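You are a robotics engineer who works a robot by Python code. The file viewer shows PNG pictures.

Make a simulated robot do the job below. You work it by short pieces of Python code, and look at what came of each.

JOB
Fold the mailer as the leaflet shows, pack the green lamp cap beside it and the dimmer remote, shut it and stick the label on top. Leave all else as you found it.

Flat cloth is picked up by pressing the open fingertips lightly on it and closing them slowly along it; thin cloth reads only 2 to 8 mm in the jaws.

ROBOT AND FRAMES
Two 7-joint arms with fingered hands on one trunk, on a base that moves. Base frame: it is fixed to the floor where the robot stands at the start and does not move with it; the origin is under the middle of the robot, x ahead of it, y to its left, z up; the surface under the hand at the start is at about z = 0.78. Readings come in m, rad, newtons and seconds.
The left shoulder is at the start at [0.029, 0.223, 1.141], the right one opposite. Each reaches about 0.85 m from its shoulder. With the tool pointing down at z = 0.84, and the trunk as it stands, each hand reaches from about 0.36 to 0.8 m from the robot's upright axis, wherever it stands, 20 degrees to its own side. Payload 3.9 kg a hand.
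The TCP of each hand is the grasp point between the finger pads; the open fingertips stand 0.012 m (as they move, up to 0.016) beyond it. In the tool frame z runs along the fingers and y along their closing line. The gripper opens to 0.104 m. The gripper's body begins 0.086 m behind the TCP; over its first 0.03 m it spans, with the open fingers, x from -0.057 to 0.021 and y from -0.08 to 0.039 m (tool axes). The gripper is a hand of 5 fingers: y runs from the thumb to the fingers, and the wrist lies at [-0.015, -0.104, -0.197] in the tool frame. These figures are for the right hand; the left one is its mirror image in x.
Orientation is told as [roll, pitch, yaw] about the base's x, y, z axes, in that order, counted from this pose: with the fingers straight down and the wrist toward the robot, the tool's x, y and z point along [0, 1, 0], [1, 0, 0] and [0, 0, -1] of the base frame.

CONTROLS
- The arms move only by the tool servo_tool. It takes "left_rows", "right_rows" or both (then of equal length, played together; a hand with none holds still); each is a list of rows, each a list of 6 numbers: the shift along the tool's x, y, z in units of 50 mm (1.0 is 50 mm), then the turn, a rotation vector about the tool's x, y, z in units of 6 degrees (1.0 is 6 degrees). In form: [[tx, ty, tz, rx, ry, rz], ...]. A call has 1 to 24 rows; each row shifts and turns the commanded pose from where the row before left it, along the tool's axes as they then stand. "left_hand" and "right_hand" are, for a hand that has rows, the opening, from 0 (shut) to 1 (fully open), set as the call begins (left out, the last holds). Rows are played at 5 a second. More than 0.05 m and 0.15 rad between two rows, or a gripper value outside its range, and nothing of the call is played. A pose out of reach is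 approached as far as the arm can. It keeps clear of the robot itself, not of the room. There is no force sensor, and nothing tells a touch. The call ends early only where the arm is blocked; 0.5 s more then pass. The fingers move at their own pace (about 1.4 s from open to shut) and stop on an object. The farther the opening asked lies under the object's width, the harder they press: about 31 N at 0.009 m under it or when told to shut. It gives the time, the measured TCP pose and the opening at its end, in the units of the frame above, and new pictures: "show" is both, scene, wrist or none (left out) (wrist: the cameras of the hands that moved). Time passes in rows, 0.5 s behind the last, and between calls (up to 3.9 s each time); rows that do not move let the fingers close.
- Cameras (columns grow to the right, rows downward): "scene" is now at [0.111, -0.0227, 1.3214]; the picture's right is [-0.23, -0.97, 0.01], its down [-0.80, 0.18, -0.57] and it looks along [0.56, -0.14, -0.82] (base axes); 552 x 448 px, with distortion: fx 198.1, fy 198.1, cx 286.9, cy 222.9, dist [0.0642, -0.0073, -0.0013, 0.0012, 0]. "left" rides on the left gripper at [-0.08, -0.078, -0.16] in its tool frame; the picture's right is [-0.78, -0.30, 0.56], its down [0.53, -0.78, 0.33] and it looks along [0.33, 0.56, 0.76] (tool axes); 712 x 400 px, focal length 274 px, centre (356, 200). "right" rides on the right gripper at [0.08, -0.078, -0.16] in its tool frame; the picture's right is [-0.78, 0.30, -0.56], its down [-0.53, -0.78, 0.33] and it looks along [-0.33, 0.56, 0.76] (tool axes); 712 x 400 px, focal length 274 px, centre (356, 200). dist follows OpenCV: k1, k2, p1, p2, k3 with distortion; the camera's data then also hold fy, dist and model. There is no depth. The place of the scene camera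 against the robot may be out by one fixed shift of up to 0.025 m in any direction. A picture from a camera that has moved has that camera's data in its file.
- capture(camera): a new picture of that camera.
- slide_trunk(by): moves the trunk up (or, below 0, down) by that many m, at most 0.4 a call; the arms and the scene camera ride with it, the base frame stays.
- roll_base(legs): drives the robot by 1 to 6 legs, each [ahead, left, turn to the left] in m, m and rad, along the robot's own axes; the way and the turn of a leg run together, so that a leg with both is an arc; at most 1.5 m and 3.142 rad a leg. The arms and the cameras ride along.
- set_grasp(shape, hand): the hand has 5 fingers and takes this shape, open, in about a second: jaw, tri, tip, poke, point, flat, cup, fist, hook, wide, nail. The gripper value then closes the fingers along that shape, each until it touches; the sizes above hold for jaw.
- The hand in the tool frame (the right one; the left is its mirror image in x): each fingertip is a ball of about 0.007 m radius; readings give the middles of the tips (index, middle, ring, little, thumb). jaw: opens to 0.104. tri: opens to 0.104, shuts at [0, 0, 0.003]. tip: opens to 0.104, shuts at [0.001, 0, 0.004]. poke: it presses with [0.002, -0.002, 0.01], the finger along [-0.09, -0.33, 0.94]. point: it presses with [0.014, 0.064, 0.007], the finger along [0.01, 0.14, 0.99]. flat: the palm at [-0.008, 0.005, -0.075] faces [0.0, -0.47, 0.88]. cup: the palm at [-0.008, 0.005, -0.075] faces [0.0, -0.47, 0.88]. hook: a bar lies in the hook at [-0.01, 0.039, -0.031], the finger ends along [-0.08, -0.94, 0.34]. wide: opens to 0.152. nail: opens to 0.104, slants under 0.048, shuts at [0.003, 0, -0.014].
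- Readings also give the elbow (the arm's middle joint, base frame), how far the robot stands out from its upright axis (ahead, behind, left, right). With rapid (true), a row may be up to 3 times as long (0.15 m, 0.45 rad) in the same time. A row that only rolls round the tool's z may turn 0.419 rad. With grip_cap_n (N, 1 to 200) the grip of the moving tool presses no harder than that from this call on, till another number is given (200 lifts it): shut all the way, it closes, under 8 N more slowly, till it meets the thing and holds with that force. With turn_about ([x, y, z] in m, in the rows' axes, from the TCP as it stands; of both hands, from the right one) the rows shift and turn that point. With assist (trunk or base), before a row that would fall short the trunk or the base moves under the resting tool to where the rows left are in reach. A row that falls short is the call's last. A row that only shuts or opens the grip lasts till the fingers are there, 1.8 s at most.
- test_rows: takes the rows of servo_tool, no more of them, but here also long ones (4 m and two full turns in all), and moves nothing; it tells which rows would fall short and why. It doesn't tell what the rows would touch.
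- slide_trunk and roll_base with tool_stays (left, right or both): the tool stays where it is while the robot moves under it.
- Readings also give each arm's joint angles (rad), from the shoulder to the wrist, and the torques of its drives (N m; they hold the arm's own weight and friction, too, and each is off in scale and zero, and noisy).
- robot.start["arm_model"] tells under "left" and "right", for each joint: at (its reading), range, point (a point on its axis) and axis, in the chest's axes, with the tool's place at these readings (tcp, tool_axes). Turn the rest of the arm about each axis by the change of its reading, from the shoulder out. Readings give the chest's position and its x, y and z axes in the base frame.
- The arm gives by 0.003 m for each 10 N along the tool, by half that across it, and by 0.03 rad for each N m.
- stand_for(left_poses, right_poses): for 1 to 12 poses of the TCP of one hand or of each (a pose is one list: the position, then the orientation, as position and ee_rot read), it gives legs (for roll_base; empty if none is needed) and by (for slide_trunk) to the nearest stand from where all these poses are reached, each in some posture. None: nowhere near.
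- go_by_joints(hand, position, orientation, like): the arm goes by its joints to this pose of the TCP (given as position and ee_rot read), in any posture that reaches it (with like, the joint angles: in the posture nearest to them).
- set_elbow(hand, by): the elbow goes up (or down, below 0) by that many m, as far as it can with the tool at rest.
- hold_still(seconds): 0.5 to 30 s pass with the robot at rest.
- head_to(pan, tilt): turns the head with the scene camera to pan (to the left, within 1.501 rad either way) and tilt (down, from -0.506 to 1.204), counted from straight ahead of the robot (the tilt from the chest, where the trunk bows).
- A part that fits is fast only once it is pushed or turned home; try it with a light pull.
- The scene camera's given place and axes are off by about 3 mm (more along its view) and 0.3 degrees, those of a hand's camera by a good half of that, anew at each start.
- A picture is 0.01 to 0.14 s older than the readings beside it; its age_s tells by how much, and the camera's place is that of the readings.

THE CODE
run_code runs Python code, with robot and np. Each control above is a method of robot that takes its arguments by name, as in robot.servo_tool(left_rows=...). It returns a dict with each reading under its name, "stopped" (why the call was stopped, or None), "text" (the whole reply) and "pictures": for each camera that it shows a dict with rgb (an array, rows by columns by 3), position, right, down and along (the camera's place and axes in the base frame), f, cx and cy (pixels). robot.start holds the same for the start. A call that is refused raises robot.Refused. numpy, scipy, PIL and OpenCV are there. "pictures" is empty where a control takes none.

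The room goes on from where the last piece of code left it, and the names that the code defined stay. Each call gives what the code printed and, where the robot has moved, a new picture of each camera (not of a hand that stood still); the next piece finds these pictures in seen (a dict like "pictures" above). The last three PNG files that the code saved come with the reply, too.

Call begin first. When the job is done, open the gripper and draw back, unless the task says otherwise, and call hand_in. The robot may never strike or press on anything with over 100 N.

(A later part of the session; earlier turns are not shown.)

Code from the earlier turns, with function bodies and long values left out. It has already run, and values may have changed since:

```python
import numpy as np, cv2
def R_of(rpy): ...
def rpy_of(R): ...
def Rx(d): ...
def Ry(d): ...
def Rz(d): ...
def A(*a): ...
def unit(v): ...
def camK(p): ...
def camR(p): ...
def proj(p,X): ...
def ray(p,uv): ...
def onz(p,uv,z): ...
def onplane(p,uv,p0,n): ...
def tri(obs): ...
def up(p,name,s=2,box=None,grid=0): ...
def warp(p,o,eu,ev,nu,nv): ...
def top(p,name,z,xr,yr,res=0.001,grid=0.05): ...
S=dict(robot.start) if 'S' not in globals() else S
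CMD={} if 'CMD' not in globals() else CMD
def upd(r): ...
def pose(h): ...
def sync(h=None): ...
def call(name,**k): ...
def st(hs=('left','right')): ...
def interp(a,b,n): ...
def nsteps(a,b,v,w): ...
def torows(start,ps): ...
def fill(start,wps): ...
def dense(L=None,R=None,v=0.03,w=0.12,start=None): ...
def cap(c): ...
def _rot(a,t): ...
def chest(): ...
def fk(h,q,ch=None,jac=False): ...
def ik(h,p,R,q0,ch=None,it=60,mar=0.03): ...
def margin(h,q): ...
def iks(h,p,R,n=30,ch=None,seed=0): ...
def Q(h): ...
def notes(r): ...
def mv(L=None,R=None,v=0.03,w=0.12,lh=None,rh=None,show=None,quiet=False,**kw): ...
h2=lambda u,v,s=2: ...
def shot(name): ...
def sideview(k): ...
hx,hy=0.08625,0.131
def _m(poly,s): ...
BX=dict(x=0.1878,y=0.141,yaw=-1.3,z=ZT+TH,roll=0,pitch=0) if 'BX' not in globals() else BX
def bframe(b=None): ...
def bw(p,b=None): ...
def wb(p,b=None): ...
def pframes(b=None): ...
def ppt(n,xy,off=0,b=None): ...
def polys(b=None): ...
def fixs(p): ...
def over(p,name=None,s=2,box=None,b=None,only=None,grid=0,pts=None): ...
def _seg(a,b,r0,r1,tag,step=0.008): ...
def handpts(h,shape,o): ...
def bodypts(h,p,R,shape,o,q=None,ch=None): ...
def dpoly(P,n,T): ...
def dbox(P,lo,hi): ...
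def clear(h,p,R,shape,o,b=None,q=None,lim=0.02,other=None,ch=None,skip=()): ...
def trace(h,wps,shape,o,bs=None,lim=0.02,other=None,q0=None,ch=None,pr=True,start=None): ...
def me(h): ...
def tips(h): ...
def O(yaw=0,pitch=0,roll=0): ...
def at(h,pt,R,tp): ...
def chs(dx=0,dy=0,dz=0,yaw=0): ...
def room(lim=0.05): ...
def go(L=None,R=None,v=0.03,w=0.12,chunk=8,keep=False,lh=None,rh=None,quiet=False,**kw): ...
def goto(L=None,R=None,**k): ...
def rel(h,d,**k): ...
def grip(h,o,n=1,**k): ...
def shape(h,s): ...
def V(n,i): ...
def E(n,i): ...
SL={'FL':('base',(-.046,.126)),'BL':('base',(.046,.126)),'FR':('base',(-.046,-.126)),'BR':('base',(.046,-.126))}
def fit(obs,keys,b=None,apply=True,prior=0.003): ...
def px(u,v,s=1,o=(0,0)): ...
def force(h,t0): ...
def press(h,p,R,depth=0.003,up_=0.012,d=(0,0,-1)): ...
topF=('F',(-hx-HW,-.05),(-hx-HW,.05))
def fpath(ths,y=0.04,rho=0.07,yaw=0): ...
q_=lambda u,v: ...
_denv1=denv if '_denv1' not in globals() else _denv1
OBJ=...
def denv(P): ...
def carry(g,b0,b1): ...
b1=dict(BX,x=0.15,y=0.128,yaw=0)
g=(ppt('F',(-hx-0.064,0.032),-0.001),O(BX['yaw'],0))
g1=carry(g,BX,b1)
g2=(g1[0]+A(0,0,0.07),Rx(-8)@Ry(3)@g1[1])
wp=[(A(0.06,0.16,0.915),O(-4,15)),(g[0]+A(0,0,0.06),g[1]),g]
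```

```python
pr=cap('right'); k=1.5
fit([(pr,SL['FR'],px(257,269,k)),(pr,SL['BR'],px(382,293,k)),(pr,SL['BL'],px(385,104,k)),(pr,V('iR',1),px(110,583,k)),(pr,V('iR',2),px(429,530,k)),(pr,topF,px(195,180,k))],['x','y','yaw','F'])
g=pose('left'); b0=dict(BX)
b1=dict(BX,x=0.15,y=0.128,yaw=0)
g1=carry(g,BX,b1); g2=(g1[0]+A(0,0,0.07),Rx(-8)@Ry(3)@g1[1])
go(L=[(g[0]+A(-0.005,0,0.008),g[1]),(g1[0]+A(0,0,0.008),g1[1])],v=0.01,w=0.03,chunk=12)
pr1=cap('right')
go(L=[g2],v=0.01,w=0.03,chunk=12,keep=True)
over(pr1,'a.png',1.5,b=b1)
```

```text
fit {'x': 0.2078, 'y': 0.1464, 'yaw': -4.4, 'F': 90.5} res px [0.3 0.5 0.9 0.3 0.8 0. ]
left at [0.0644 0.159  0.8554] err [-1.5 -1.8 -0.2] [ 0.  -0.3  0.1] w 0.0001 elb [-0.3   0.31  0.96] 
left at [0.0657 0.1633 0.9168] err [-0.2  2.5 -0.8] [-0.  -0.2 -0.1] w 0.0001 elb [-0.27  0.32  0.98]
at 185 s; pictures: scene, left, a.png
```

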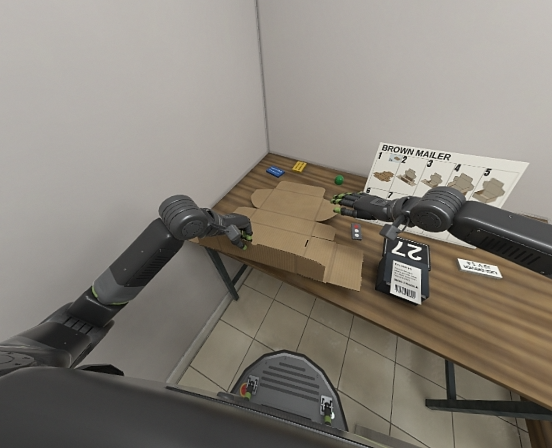

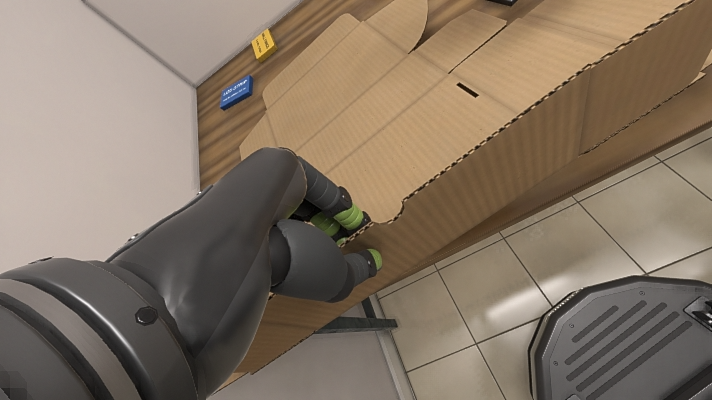

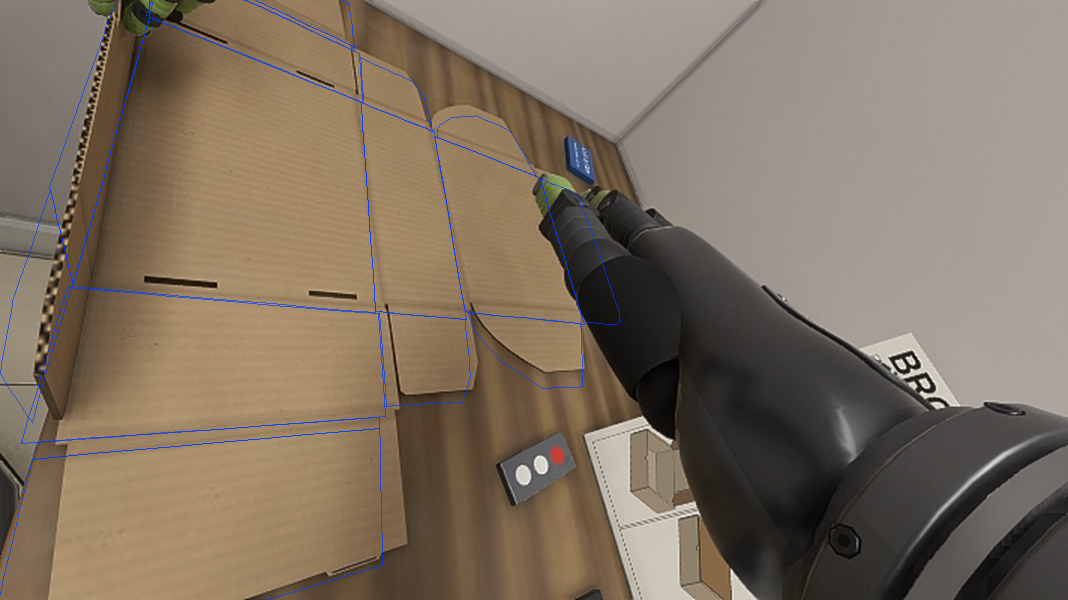

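```python
pr=cap('right'); ps=cap('scene'); pl=cap('left')
up(pr,'a.png',2); up(ps,'b.png',5,(180,160,390,310))
```

```text
at 185 s; pictures: a.png, b.png
```

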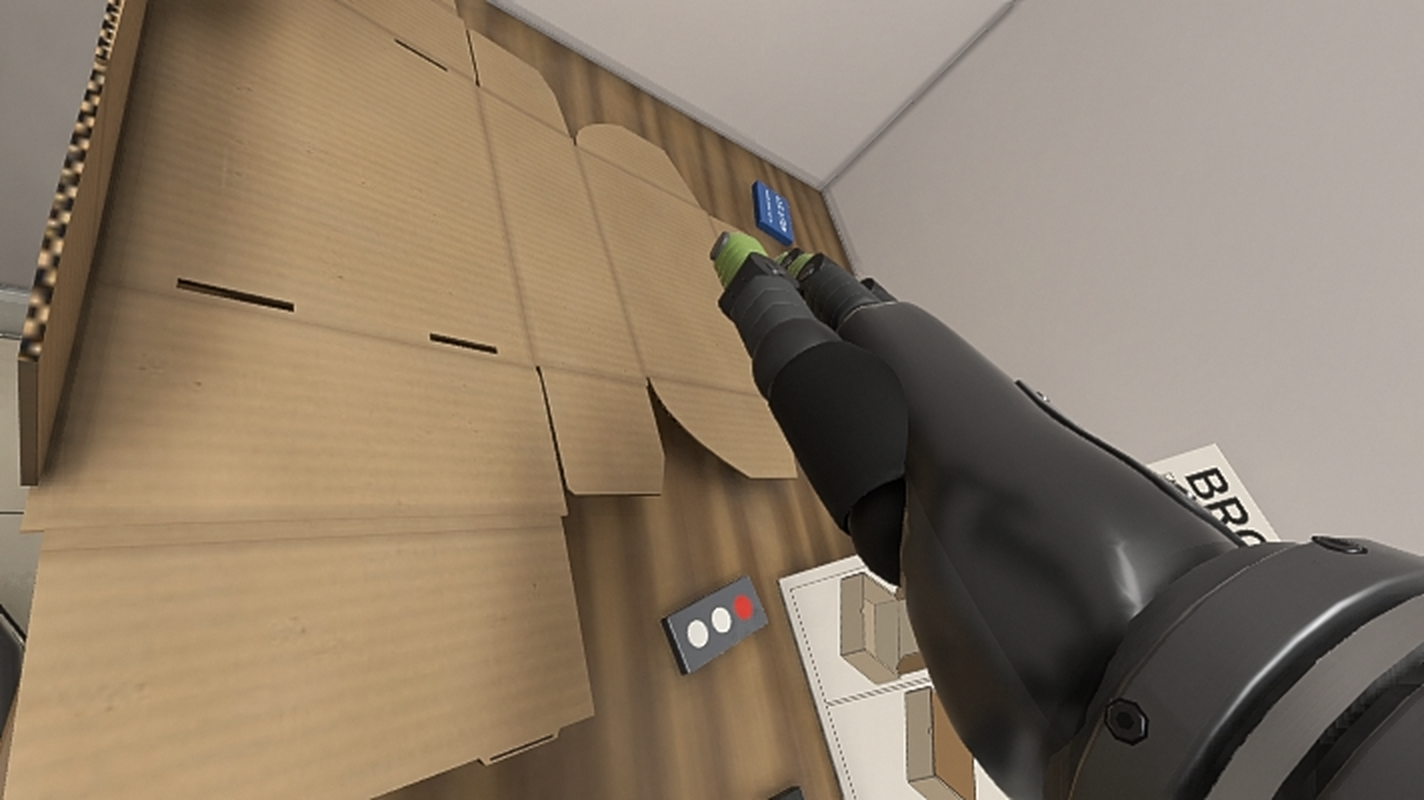

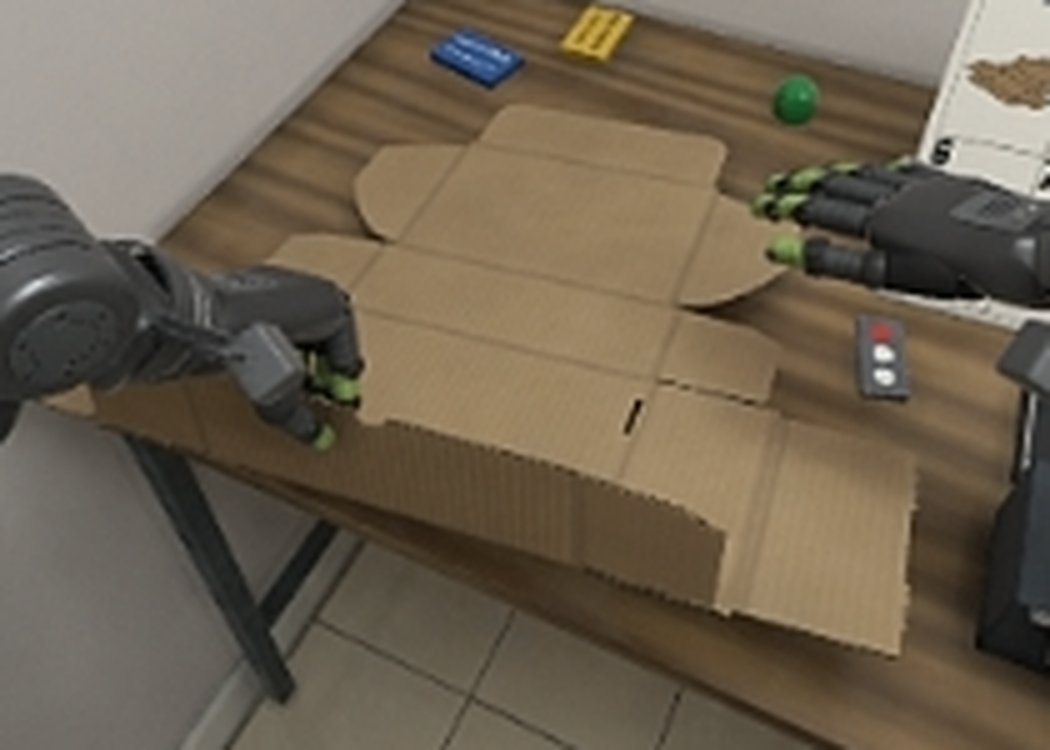

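```python
o=(180,160)
bt=fit([(pr,SL['FR'],px(236,295,2)),(pr,SL['BR'],px(463,344,2)),(pr,SL['BL'],px(421,55,2)),(pr,V('iR',2),px(593,717,2)),(pr,V('dR',3),px(751,477,2)),(pr,V('dR',4),px(796,477,2)),(pr,V('eBR',2),px(660,494,2)),(pr,V('dR',0),px(649,379,2)),(pr,V('dL',0),px(576,145,2)),(pr,topF,px(70,170,2)),
 (ps,V('iR',1),px(900,657,5,o)),(ps,V('iR',2),px(915,455,5,o)),(ps,V('dR',0),px(680,303,5,o)),(ps,V('dL',4),px(385,146,5,o)),(ps,V('lid',1),px(718,190,5,o)),(ps,SL['BR'],px(634,416,5,o))],
 ['x','y','z','yaw','roll','pitch','F','B','lid','oR'],dict(b1,z=0.84,roll=-8,pitch=8,yaw=2),apply=False)
P=polys(bt); print(P['dR']); print(P['eBR']); print(P['iR']); print(P['tuck'][[2,5]]); print(P['iL'])
```

```text
fit {'x': 0.144, 'y': 0.1301, 'z': 0.8416, 'yaw': 3.5, 'roll': -3.2, 'pitch': 9.4, 'F': 87.5, 'B': 1.3, 'lid': 1.6, 'oR': -0.7} res px [0.5 0.6 0.3 0.5 0.7 0.7 0.8 2.2 0.1 0.  1.3 1.6 0.8 0.4 1.  0.7]
[[ 0.3269  0.0199  0.8215]
 [ 0.3322  0.0002  0.8222]
 [ 0.3572 -0.0282  0.8212]
 [ 0.4049 -0.0552  0.8177]
 [ 0.4644 -0.0514  0.8109]
 [ 0.4865  0.0301  0.8033]]
[[ 0.241   0.006   0.8342]
 [ 0.2467 -0.0747  0.8387]
 [ 0.3119 -0.0706  0.8294]
 [ 0.3231 -0.0459  0.8263]
 [ 0.323   0.0111  0.8226]]
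[[ 0.0777 -0.1011  0.8666]
 [ 0.0856 -0.1877  0.87  ]
 [ 0.2437 -0.178   0.8438]
 [ 0.2417 -0.0911  0.8394]]
[[0.5662 0.0447 0.7936]
 [0.5505 0.2678 0.7813]]
[[0.0461 0.3512 0.8427]
 [0.042  0.438  0.8376]
 [0.2    0.4476 0.8114]
 [0.2101 0.3612 0.8155]]
at 185 s; pictures: none, as the robot has not moved
```

```python
FM=(-.011,.099,-.013)
def OH(yaw,pitch,tw,ax=(0,.8,.6)): return O(yaw,pitch)@_rot(unit(ax),np.radians(tw))
def cl(h,w,shape,o,b,q,ign=(),**k):
    c=clear(h,w[0],w[1],shape,o,b,q,lim=0.06,**k); return {a:v for a,v in c.items() if not any(a.startswith(i) for i in ign)}
res=[]
for yaw in (60,70,80,90):
  for pitch in (5,12,20):
    for tw in (-30,-15,0,15,30):
      for x in (0.39,0.41):
        R=OH(yaw,pitch,tw); d=A(np.cos(np.radians(yaw)),np.sin(np.radians(yaw)),0)
        q=Q('right'); w={}; ok=True
        for s in (-0.035,0,0.02):
            ww=at('right',A(x,-0.052,0.795)+d*s,R,FM); q,e=ik('right',*ww,q); ok&=e<1e-3
            for a,v in cl('right',ww,'flat',0,bt,q,ign=('dR:fing','table:fing','lid:fing')).items(): w[a]=min(v,w.get(a,99))
        tb=clear('right',*ww,'flat',0,bt)['table:fing']
        if ok: res.append((min(w.values()),yaw,pitch,tw,x,tb,round(margin('right',q),2),dict(sorted(w.items(),key=lambda x:x[1])[:5])))
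res.sort(key=lambda r:-r[0])
for r_ in res[:12]: print(r_)
```

```text
(16, 60, 5, -15, 0.41, 8, 0.78, {'remote:fing': 16, 'dR:thumb': 17, 'remote:thumb': 19, 'eBR:thumb': 21, 'leaflet:fing': 23})
(13, 70, 5, -15, 0.41, 8, 0.47, {'leaflet:fing': 13, 'remote:fing': 14, 'remote:thumb': 14, 'table:thumb': 24, 'block:cam': 24})
(12, 70, 5, -15, 0.39, 8, 0.7, {'eBR:thumb': 12, 'remote:fing': 14, 'remote:thumb': 19, 'table:thumb': 24, 'block:cam': 24})
(12, 80, 5, -15, 0.39, 8, 0.18, {'remote:fing': 12, 'remote:thumb': 14, 'eBR:thumb': 18, 'leaflet:fing': 20, 'table:thumb': 24})
(10, 70, 5, 0, 0.41, 8, 0.37, {'leaflet:fing': 10, 'remote:fing': 10, 'dR:thumb': 19, 'eBR:thumb': 24, 'remote:thumb': 26})
(9, 60, 5, 0, 0.41, 8, 0.73, {'remote:fing': 9, 'dR:thumb': 10, 'leaflet:fing': 15, 'eBR:thumb': 18, 'block:wrist': 28})
(8, 70, 12, 0, 0.41, 8, 0.23, {'remote:fing': 8, 'leaflet:fing': 9, 'remote:thumb': 20, 'block:cam': 21, 'dR:thumb': 21})
(6, 60, 5, -15, 0.39, 8, 0.88, {'eBR:thumb': 6, 'block:wrist': 16, 'remote:fing': 16, 'table:thumb': 24, 'eBR:fing': 28})
(5, 60, 12, 0, 0.41, 8, 0.71, {'remote:fing': 5, 'block:wrist': 10, 'leaflet:fing': 12, 'dR:thumb': 13, 'eBR:thumb': 18})
(5, 70, 5, 0, 0.39, 8, 0.64, {'eBR:thumb': 5, 'remote:fing': 9, 'leaflet:fing': 23, 'dR:thumb': 29, 'remote:thumb': 30})
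(5, 70, 12, 0, 0.39, 8, 0.58, {'remote:fing': 5, 'eBR:thumb': 7, 'leaflet:fing': 21, 'block:cam': 21, 'block:wrist': 23})
(4, 60, 5, -30, 0.39, 5, 0.84, {'block:cam': 4, 'iR:cam': 11, 'table:thumb': 14, 'remote:fing': 14, 'eBR:thumb': 15})
at 185 s; pictures: none, as the robot has not moved
```

```python
R=OH(60,5,-15); d=A(.5,.866,0)
wi=[at('right',A(0.41,-0.052,0.795)+d*s+A(0,0,z),R,FM) for s,z in ((-0.04,0.1),(-0.04,0.0),(0.025,0))]
trace('right',wi,'flat',0,bt,lim=0.025,other=me('left'))
goto(R=wi[:1]); goto(R=wi[1:2],v=0.015); print(tips('right'))
over(cap('right'),'a.png',1.5,b=bt)
```

```text
0 [ 0.348 -0.175  0.873] e 0.000 m 0.75 [ 1.3  0.7 -1.6  1.3  1.6 -0.6 -0.6] {}
1 [ 0.348 -0.175  0.773] e 0.000 m 0.98 [ 1.1  0.6 -1.5  1.1  1.7 -0.4 -0.8] {'table:fing': 8, 'table:thumb': 24, 'remote:fing': 14, 'remote:thumb': 18}
2 [ 0.38  -0.119  0.773] e 0.000 m 0.75 [ 1.1  0.4 -1.5  0.8  1.7 -0.5 -0.9] {'eBR:thumb': 21, 'dR:fing': -7, 'table:fing': 8, 'table:thumb': 24, 'leaflet:fing': 20, 'remote:fing': 21, 'remote:thumb': 22, 'dR:thumb': 13}
right at [ 0.3451 -0.1769  0.8737] err [-2.5 -1.9  0.7] [-0.1  0.2  0.2] w 0.0961 elb [ 0.06 -0.48  1.14] 
right at [ 0.3478 -0.1725  0.7722] err [ 0.2  2.5 -0.8] [ 0.3 -0.2 -0.3] w 0.0961 elb [ 0.06 -0.44  1.09] {'right:leaflet': 26}
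[[ 0.3659 -0.0799  0.8002]
 [ 0.392  -0.0787  0.8022]
 [ 0.4077 -0.0955  0.8097]
 [ 0.4165 -0.1239  0.8267]
 [ 0.3204 -0.1061  0.8133]]
at 190 s; pictures: scene, right, a.png
```

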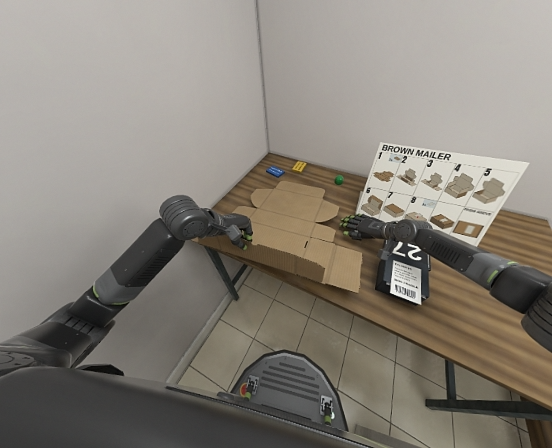

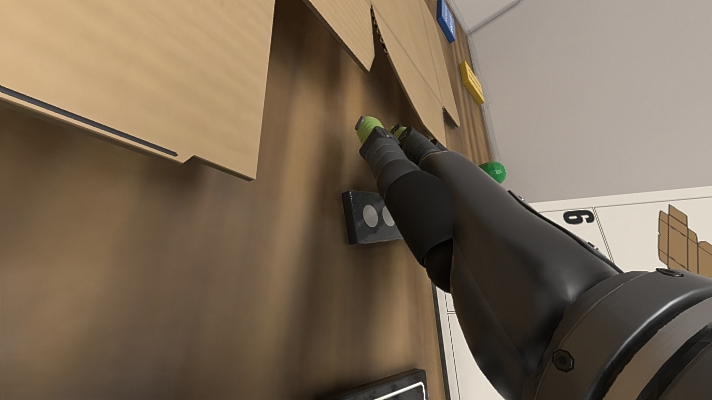

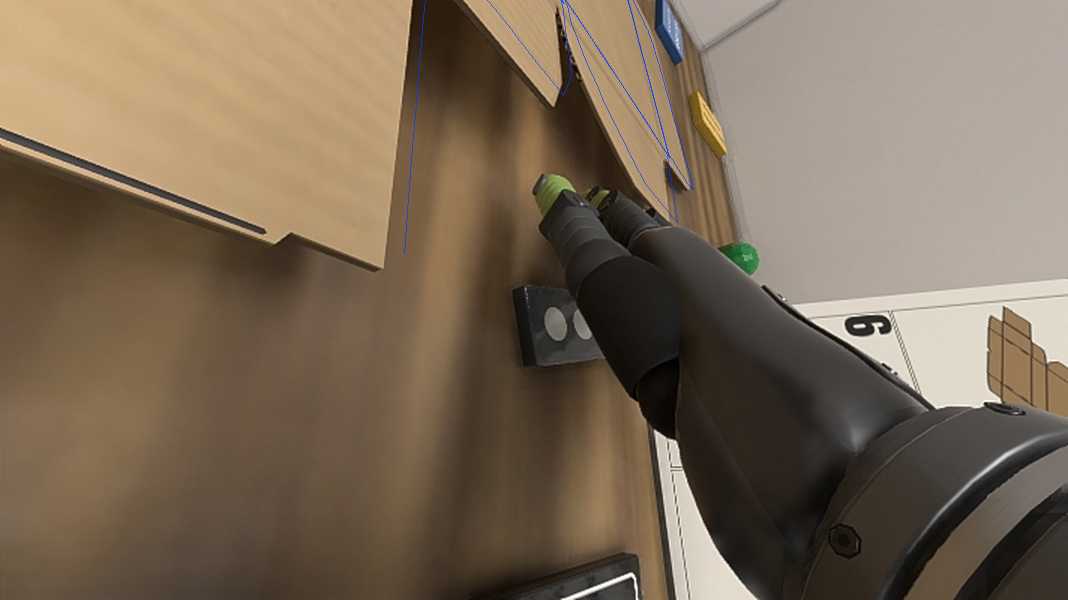

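```python
print(S['right_fingertips'])
go(L=[(CMD['left'][0]+A(0,0,0.025),Rx(-3)@CMD['left'][1])],keep=True,v=0.008,w=0.02)
rel('right',(0,0,-0.006),v=0.005)
pa=cap('right')
rel('right',d*0.065,v=0.008,keep=True); print(tips('right'))
up(pa,'a.png',2,(250,0,560,250)); up(cap('right'),'b.png',2,(250,0,560,250)); up(cap('scene'),'c.png',5,(240,160,410,310))
```

```text
[[0.0127, 0.0958, -0.0243], [-0.0109, 0.1065, -0.0202], [-0.0329, 0.0971, -0.0236], [-0.0551, 0.0751, -0.0376], [0.0412, 0.056, -0.0473]]
left at [0.0656 0.1598 0.9441] err [-0.3 -1.   1.5] [0.  0.2 0.3] w 0.0001 elb [-0.27  0.32  0.98] {'right:leaflet': 26}
right at [ 0.3472 -0.1767  0.7657] err [-1.3 -2.3 -0.1] [0.  0.1 0. ] w 0.0961 elb [ 0.06 -0.44  1.08] {'right:leaflet': 24}
right at [ 0.3792 -0.1179  0.7675] err [-1.8  0.2  1.7] [-0.2  0.  -0.1] w 0.0961 elb [ 0.07 -0.37  1.07] {'right:leaflet': 33}
[[ 0.3965 -0.0236  0.7946]
 [ 0.4223 -0.0265  0.7924]
 [ 0.4382 -0.0389  0.8045]
 [ 0.4473 -0.0673  0.8213]
 [ 0.3511 -0.0498  0.808 ]]
at 195 s; pictures: scene, right, left, a.png, b.png, c.png
```

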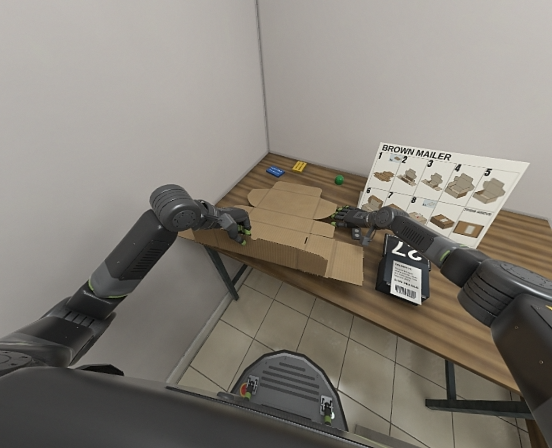

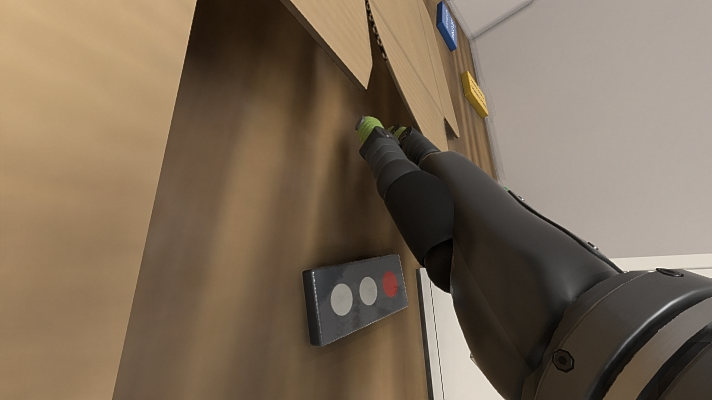

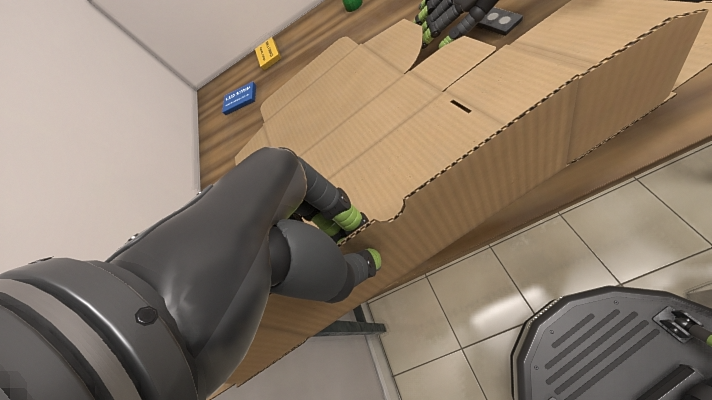

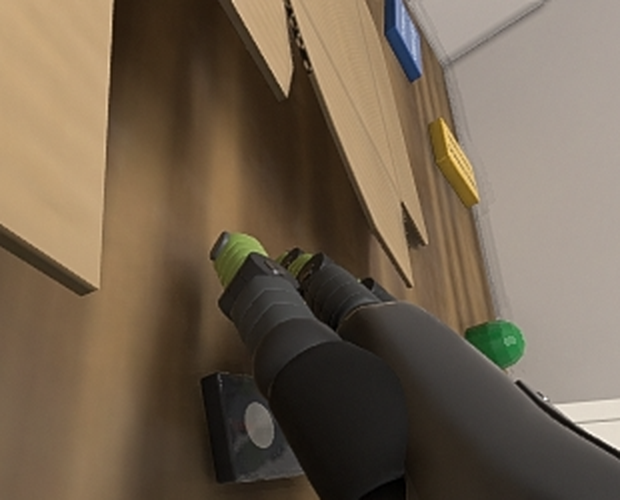

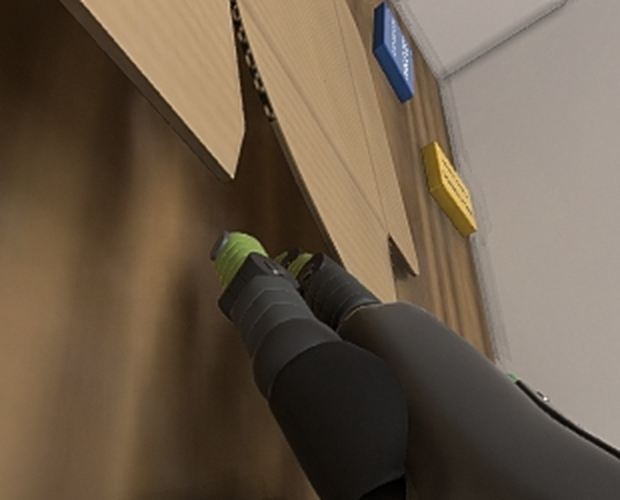

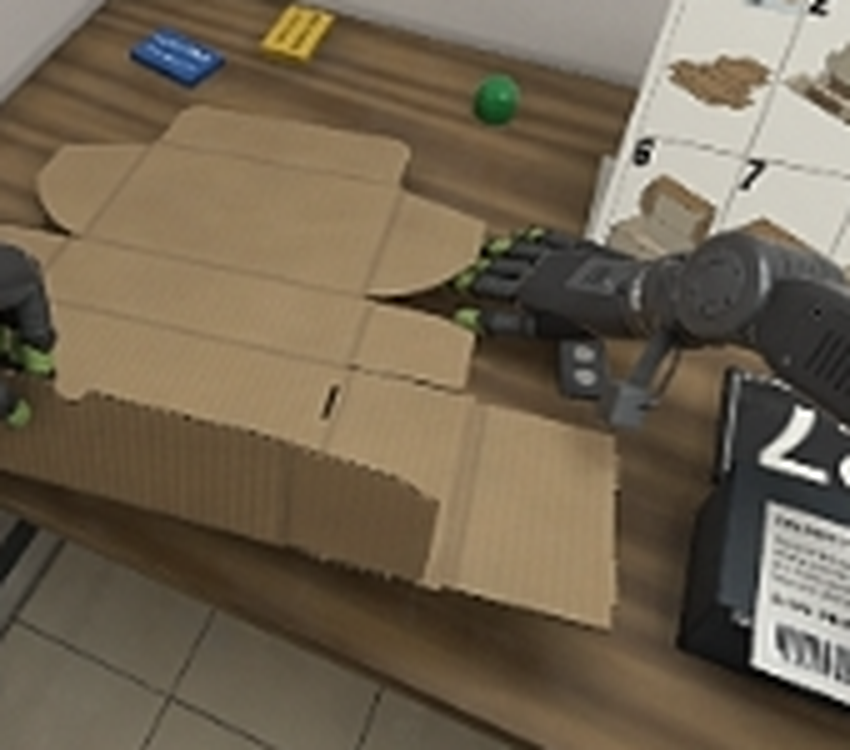

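```python
FM=(-.011,.1065,-.0202)
src=open('lib4.py').read().replace("(.012,.094,-.021),(-.011,.099,-.013),(-.034,.092,-.018),(-.056,.067,-.028)","(.0127,.096,-.024),(-.011,.1065,-.020),(-.033,.097,-.0236),(-.055,.075,-.0376)")
exec(src[src.index('def handpts'):src.index('def bodypts')])
R2=OH(62,17,0)
w1=at('right',A(0.422,-0.022,0.835),R2,FM); w2=at('right',A(0.425,0.022,0.84),R2,FM)
trace('right',[w1,w2],'flat',0,dict(bt,z=bt['z']+0.03,pitch=7),lim=0.025)
go(R=[w1,w2],v=0.008,w=0.04,keep=True,chunk=12); print(tips('right'))
up(cap('scene'),'c.png',5,(180,160,410,310))
```

```text
0 [ 0.367 -0.102  0.785] e 0.000 m 0.75 [ 1.   0.4 -1.2  0.8  2.  -0.6 -1.1] {'iR:cam': 5, 'dR:fing': 2, 'table:fing': 21, 'dR:thumb': 14, 'eBR:thumb': 22}
1 [ 0.37  -0.058  0.79 ] e 0.000 m 0.67 [ 1.   0.3 -1.2  0.7  1.9 -0.5 -1.1] {'eBR:thumb': 10, 'iR:cam': 16, 'dR:fing': -10, 'dR:thumb': -5, 'lid:fing': 3, 'dR:palm': 5, 'B:thumb': 24, 'lid:thumb': 15}
right at [ 0.3694 -0.0582  0.7896] err [-0.8 -0.7  0.1] [-0.   0.   0.2] w 0.0959 elb [ 0.06 -0.35  1.06] 
[[ 0.3986  0.0201  0.8387]
 [ 0.4228  0.0202  0.8339]
 [ 0.4371  0.0015  0.8364]
 [ 0.4465 -0.03    0.8475]
 [ 0.3515 -0.0038  0.8512]]
at 199 s; pictures: scene, right, c.png
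```

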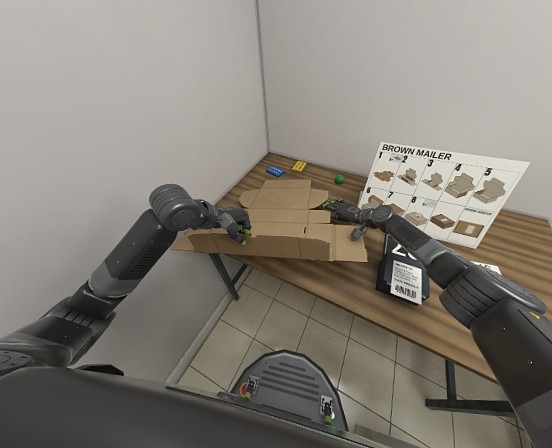

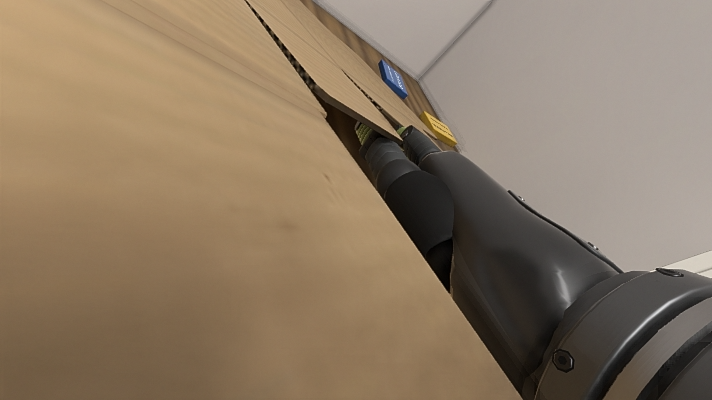

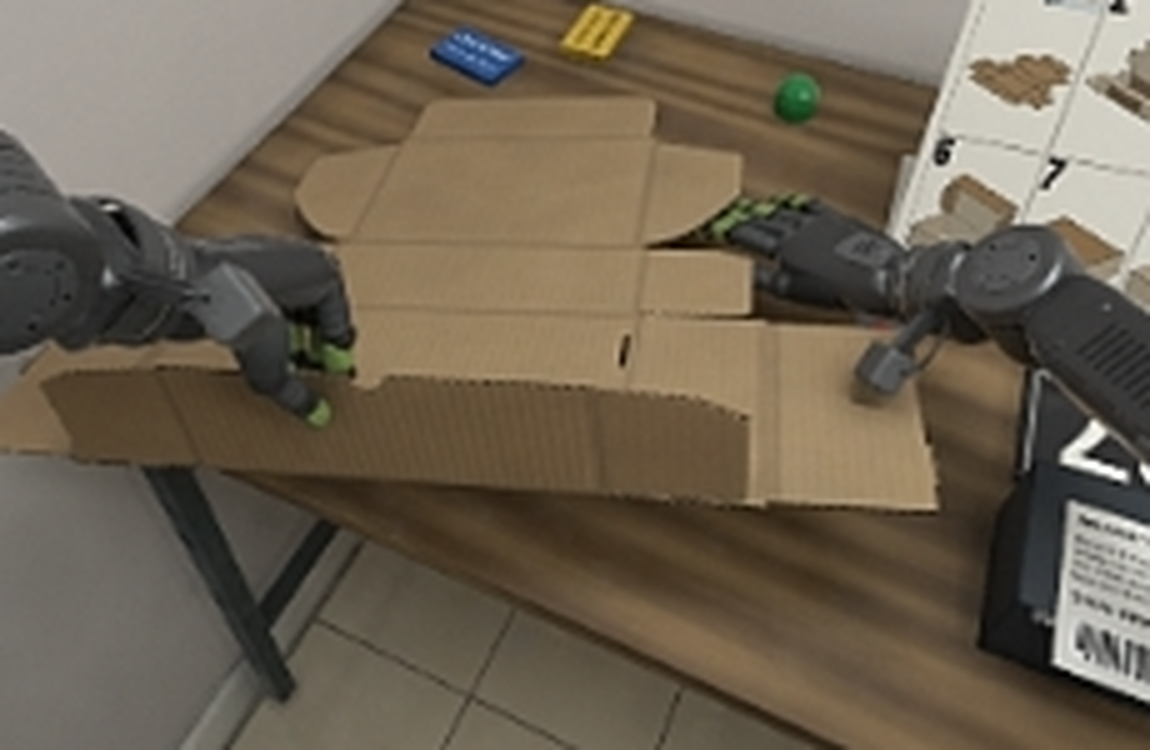

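```python
grip('left',0,2,grip_cap_n=28); print(S['left_fingertips'])
p,R=CMD['left']
go(L=[(p+A(0,0,-0.035),Rz(-5)@Rx(4)@R)],keep=True,v=0.006,w=0.015,chunk=12)
up(cap('scene'),'c.png',5,(180,160,410,310)); cap('right');
```

```text
[[-0.006, 0.0073, 0.0048], [0.0101, 0.0035, 0.0036], [0.0256, -0.0001, -0.0018], [0.0424, 0.0008, -0.0126], [-0.0019, -0.0055, 0.0021]]
left at [0.0655 0.159  0.9076] err [-0.4 -1.8  0. ] [ 0.1 -0.1  0.3] w 0.0001 elb [-0.28  0.33  0.97]
at 203 s; pictures: scene, left, c.png
```

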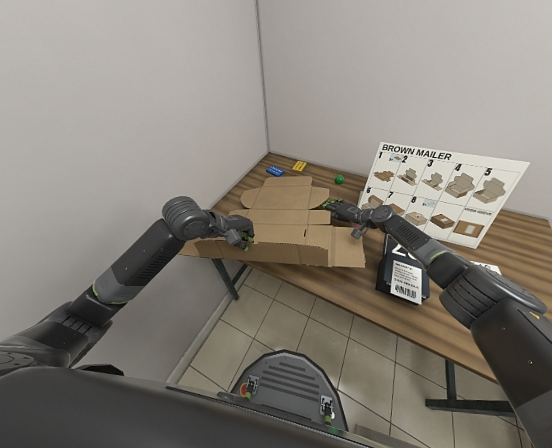

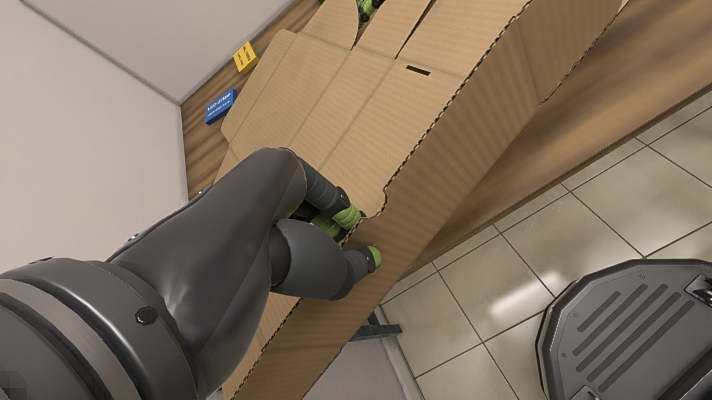

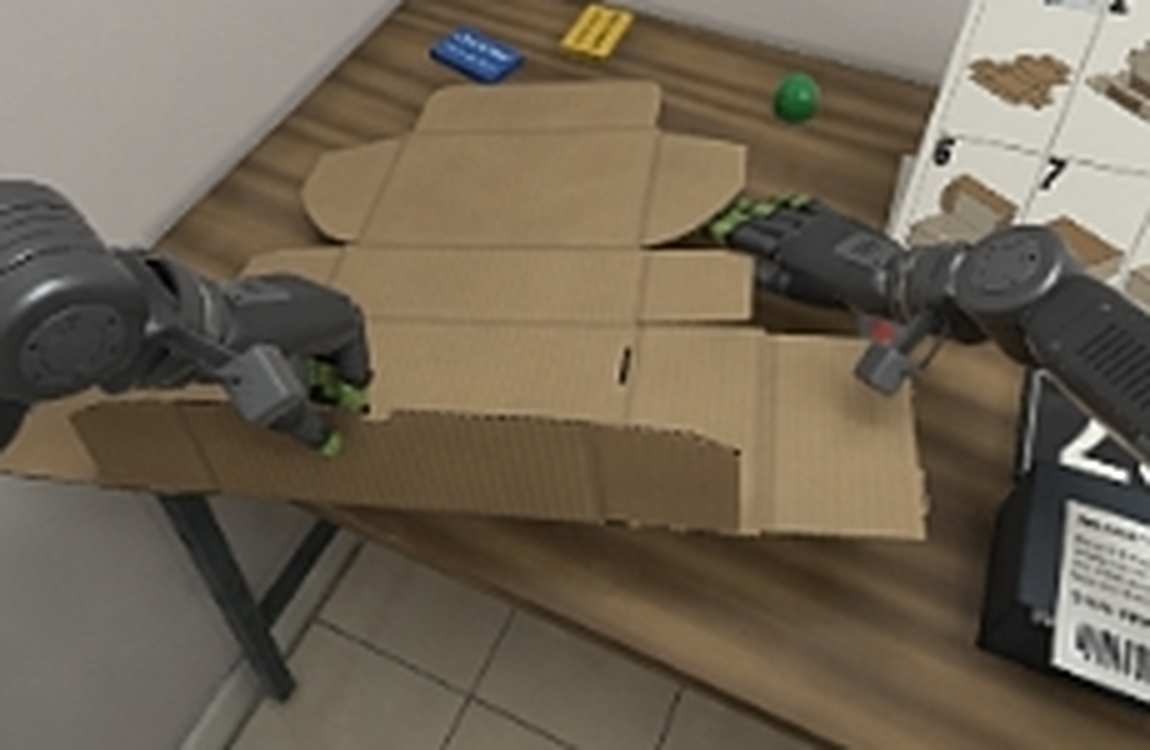

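```python
ps=cap('scene'); pl=cap('left'); pr=cap('right'); o=(180,160)
bt=fit([(ps,V('iR',1),px(924,539,5,o)),(ps,V('iR',2),px(908,341,5,o)),(ps,V('dR',0),px(643,246,5,o)),(ps,V('dR',4),px(745,147,5,o)),(ps,V('dL',4),px(320,153,5,o)),(ps,V('lid',1),px(660,130,5,o)),(ps,SL['BR'],px(625,365,5,o)),(ps,V('eBR',1),px(751,317,5,o)),(ps,V('eBR',2),px(753,260,5,o)),(ps,V('eFR',1),px(740,528,5,o)),(ps,V('eFR',2),px(738,451,5,o)),(ps,V('eFL',2),px(72,417,5,o)),
 (pl,SL['BR'],(418,71)),(pl,topF,(440,120)),(pl,V('lid',1),(297,32)),(pl,V('dR',0),(351,50))],
 ['x','y','z','yaw','roll','pitch','F','B','lid','oR'],dict(bt,yaw=12),apply=False)
print(clear('right',*pose('right'),'flat',0,bt,Q('right')))
P=polys(bt); print(P['dR']); print(P['eBR']); print(P['iL']); print(P['dL'][3:5])
over(ps,'a.png',5,(170,160,410,310),bt); up(pr,'b.png',2,(200,0,600,280))
```

```text
fit {'x': 0.147, 'y': 0.1373, 'z': 0.8428, 'yaw': 13.3, 'roll': -9.9, 'pitch': 3.5, 'F': 96.5, 'B': -1.9, 'lid': 1.7, 'oR': -1.7} res px [1.4 0.5 0.9 1.3 0.1 1.5 0.6 0.6 0.3 0.2 1.  0.3 0.1 0.1 0.9 1.3]
{'eBR:fing': 14, 'eBR:palm': 14, 'eBR:thumb': 0, 'iR:wrist': 8, 'iR:cam': 10, 'dR:fing': 4}
[[0.3474 0.0612 0.85  ]
 [0.356  0.043  0.8532]
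 [0.3854 0.0195 0.8568]
 [0.4372 0.0014 0.859 ]
 [0.4955 0.0151 0.8552]
 [0.5037 0.098  0.8396]]
[[ 0.2645  0.0335  0.8596]
 [ 0.2837 -0.044   0.8735]
 [ 0.3477 -0.0292  0.8673]
 [ 0.3546 -0.0034  0.8619]
 [ 0.345   0.052   0.8518]]
[[ 0.0124  0.3353  0.8089]
 [-0.0063  0.4189  0.7939]
 [ 0.1496  0.4558  0.7841]
 [ 0.1741  0.3735  0.7988]]
[[0.3418 0.3868 0.7899]
 [0.4    0.4005 0.786 ]]
at 203 s; pictures: a.png, b.png
```

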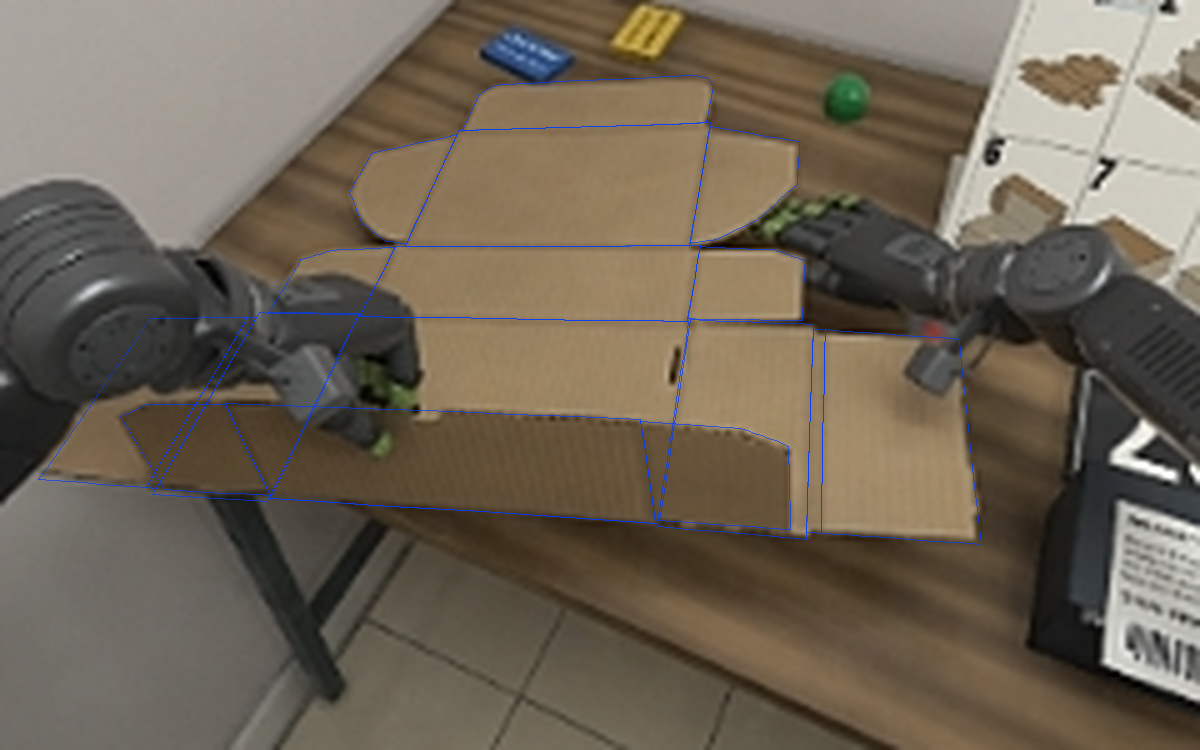

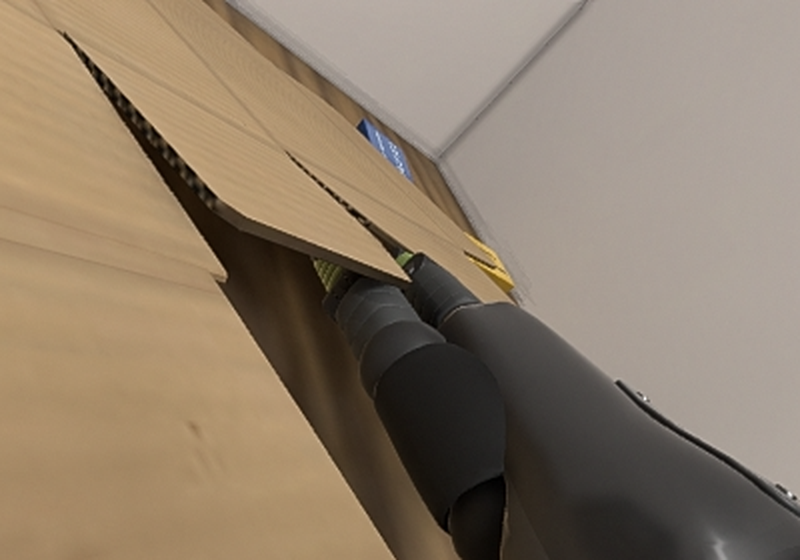

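```python
pL,RL=CMD['left']; pR,RR=CMD['right']
go(L=[(A(0.075,0.155,0.875),O(-2,0,-2))],R=[(pR+A(0.012,-0.04,0.003),RR)],keep=True,v=0.005,w=0.015,chunk=12)
up(cap('scene'),'c.png',5,(180,160,410,310)); print(room(0.05))
```

```text
left at [0.0747 0.1534 0.8752] err [-0.3 -1.6  0.2] [0.1 0.1 0.2] w 0.0001 elb [-0.28  0.31  0.96] {'right:leaflet': 35}
right at [ 0.3819 -0.0983  0.7933] err [-0.3 -0.8  0.8] [-0.2  0.1  0.2] w 0.0004 elb [ 0.06 -0.37  1.05] {'right:leaflet': 35}
{'right:leaflet': 35}
at 206 s; pictures: scene, right, left, c.png
```

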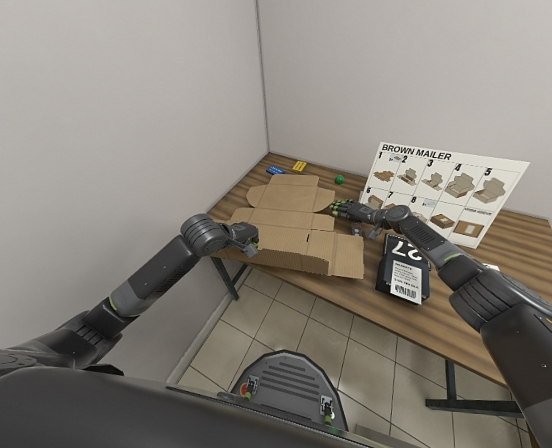

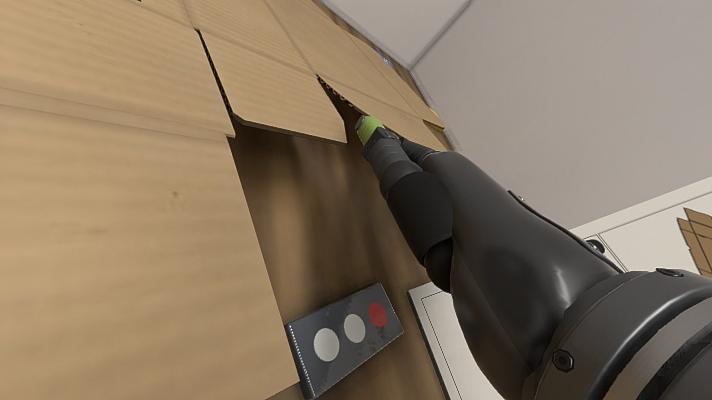

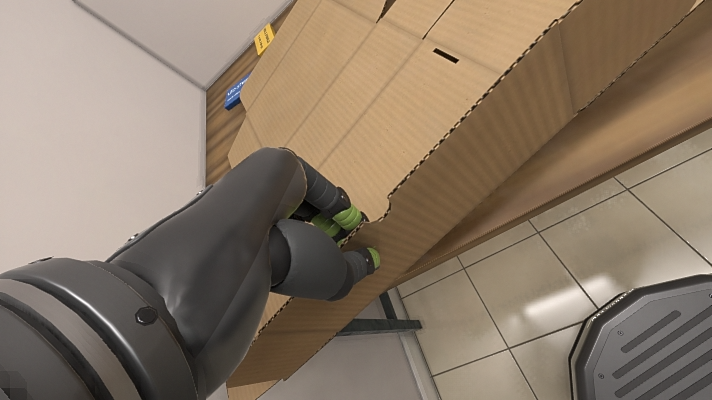

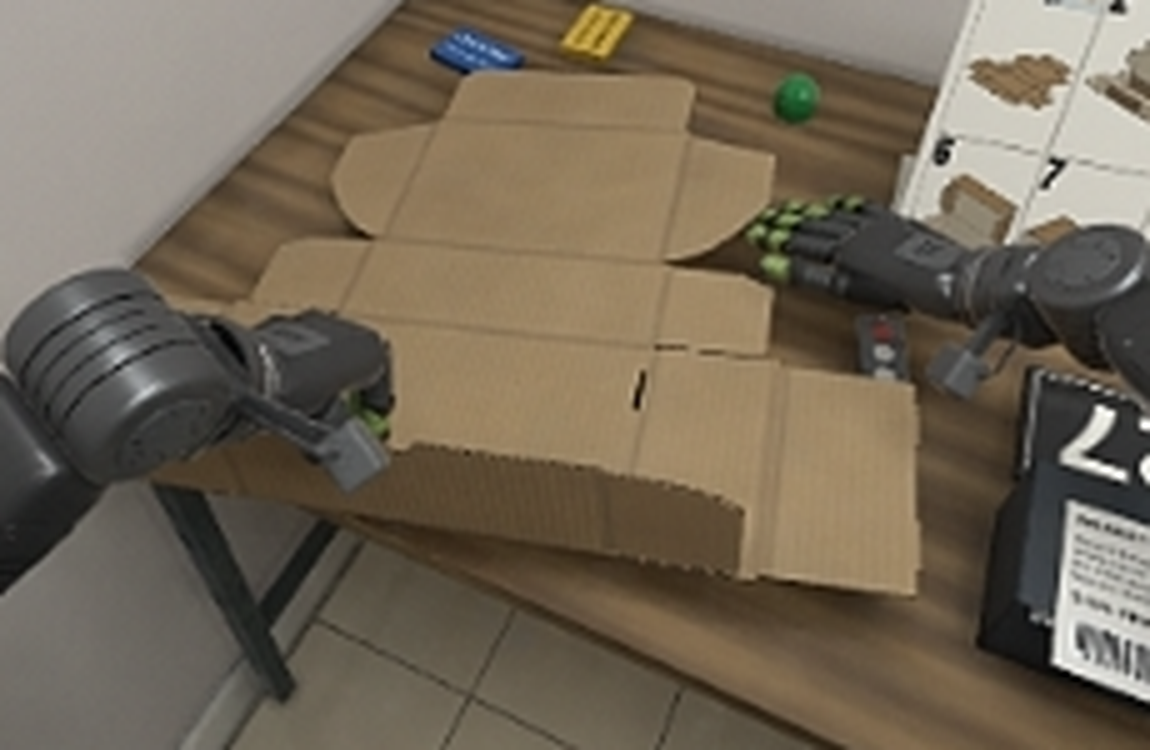

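```python
pR,RR=CMD['right']
go(L=[(A(0.085,0.152,0.846),O(-3,0,0))],R=[(pR+A(0.0,0.008,0.0),RR)],keep=True,v=0.005,w=0.015,chunk=12)
up(cap('scene'),'b.png',5,(180,160,410,310))
pR,RR=CMD['right']
w2=at('right',A(0.437,0.03,0.842),OH(66,20,-5),FM)
go(R=[w2],keep=True,v=0.006,w=0.03,chunk=12); print(tips('right'))
up(cap('scene'),'c.png',5,(180,160,410,310)); print(room(0.05))
```

```text
left at [0.0852 0.1503 0.8487] err [ 0.2 -1.7  2.7] [ 0.2 -0.   0.3] w 0.0001 elb [-0.28  0.3   0.95] {'right:leaflet': 39}
right at [ 0.3815 -0.0921  0.793 ] err [-0.7 -2.6  0.5] [-0.1  0.3  0.2] w 0.0004 elb [ 0.06 -0.36  1.05] {'right:leaflet': 39}
right at [ 0.394  -0.055   0.7866] err [-1.4 -1.3  0.6] [ 0.1 -0.   0. ] w 0.0004 elb [ 0.07 -0.29  1.06] 
[[ 0.4103  0.0242  0.8339]
 [ 0.4342  0.0276  0.8446]
 [ 0.451   0.0099  0.8403]
 [ 0.4621 -0.0208  0.852 ]
 [ 0.3662 -0.0031  0.847 ]]
{}
at 210 s; pictures: scene, right, left, b.png, c.png
```

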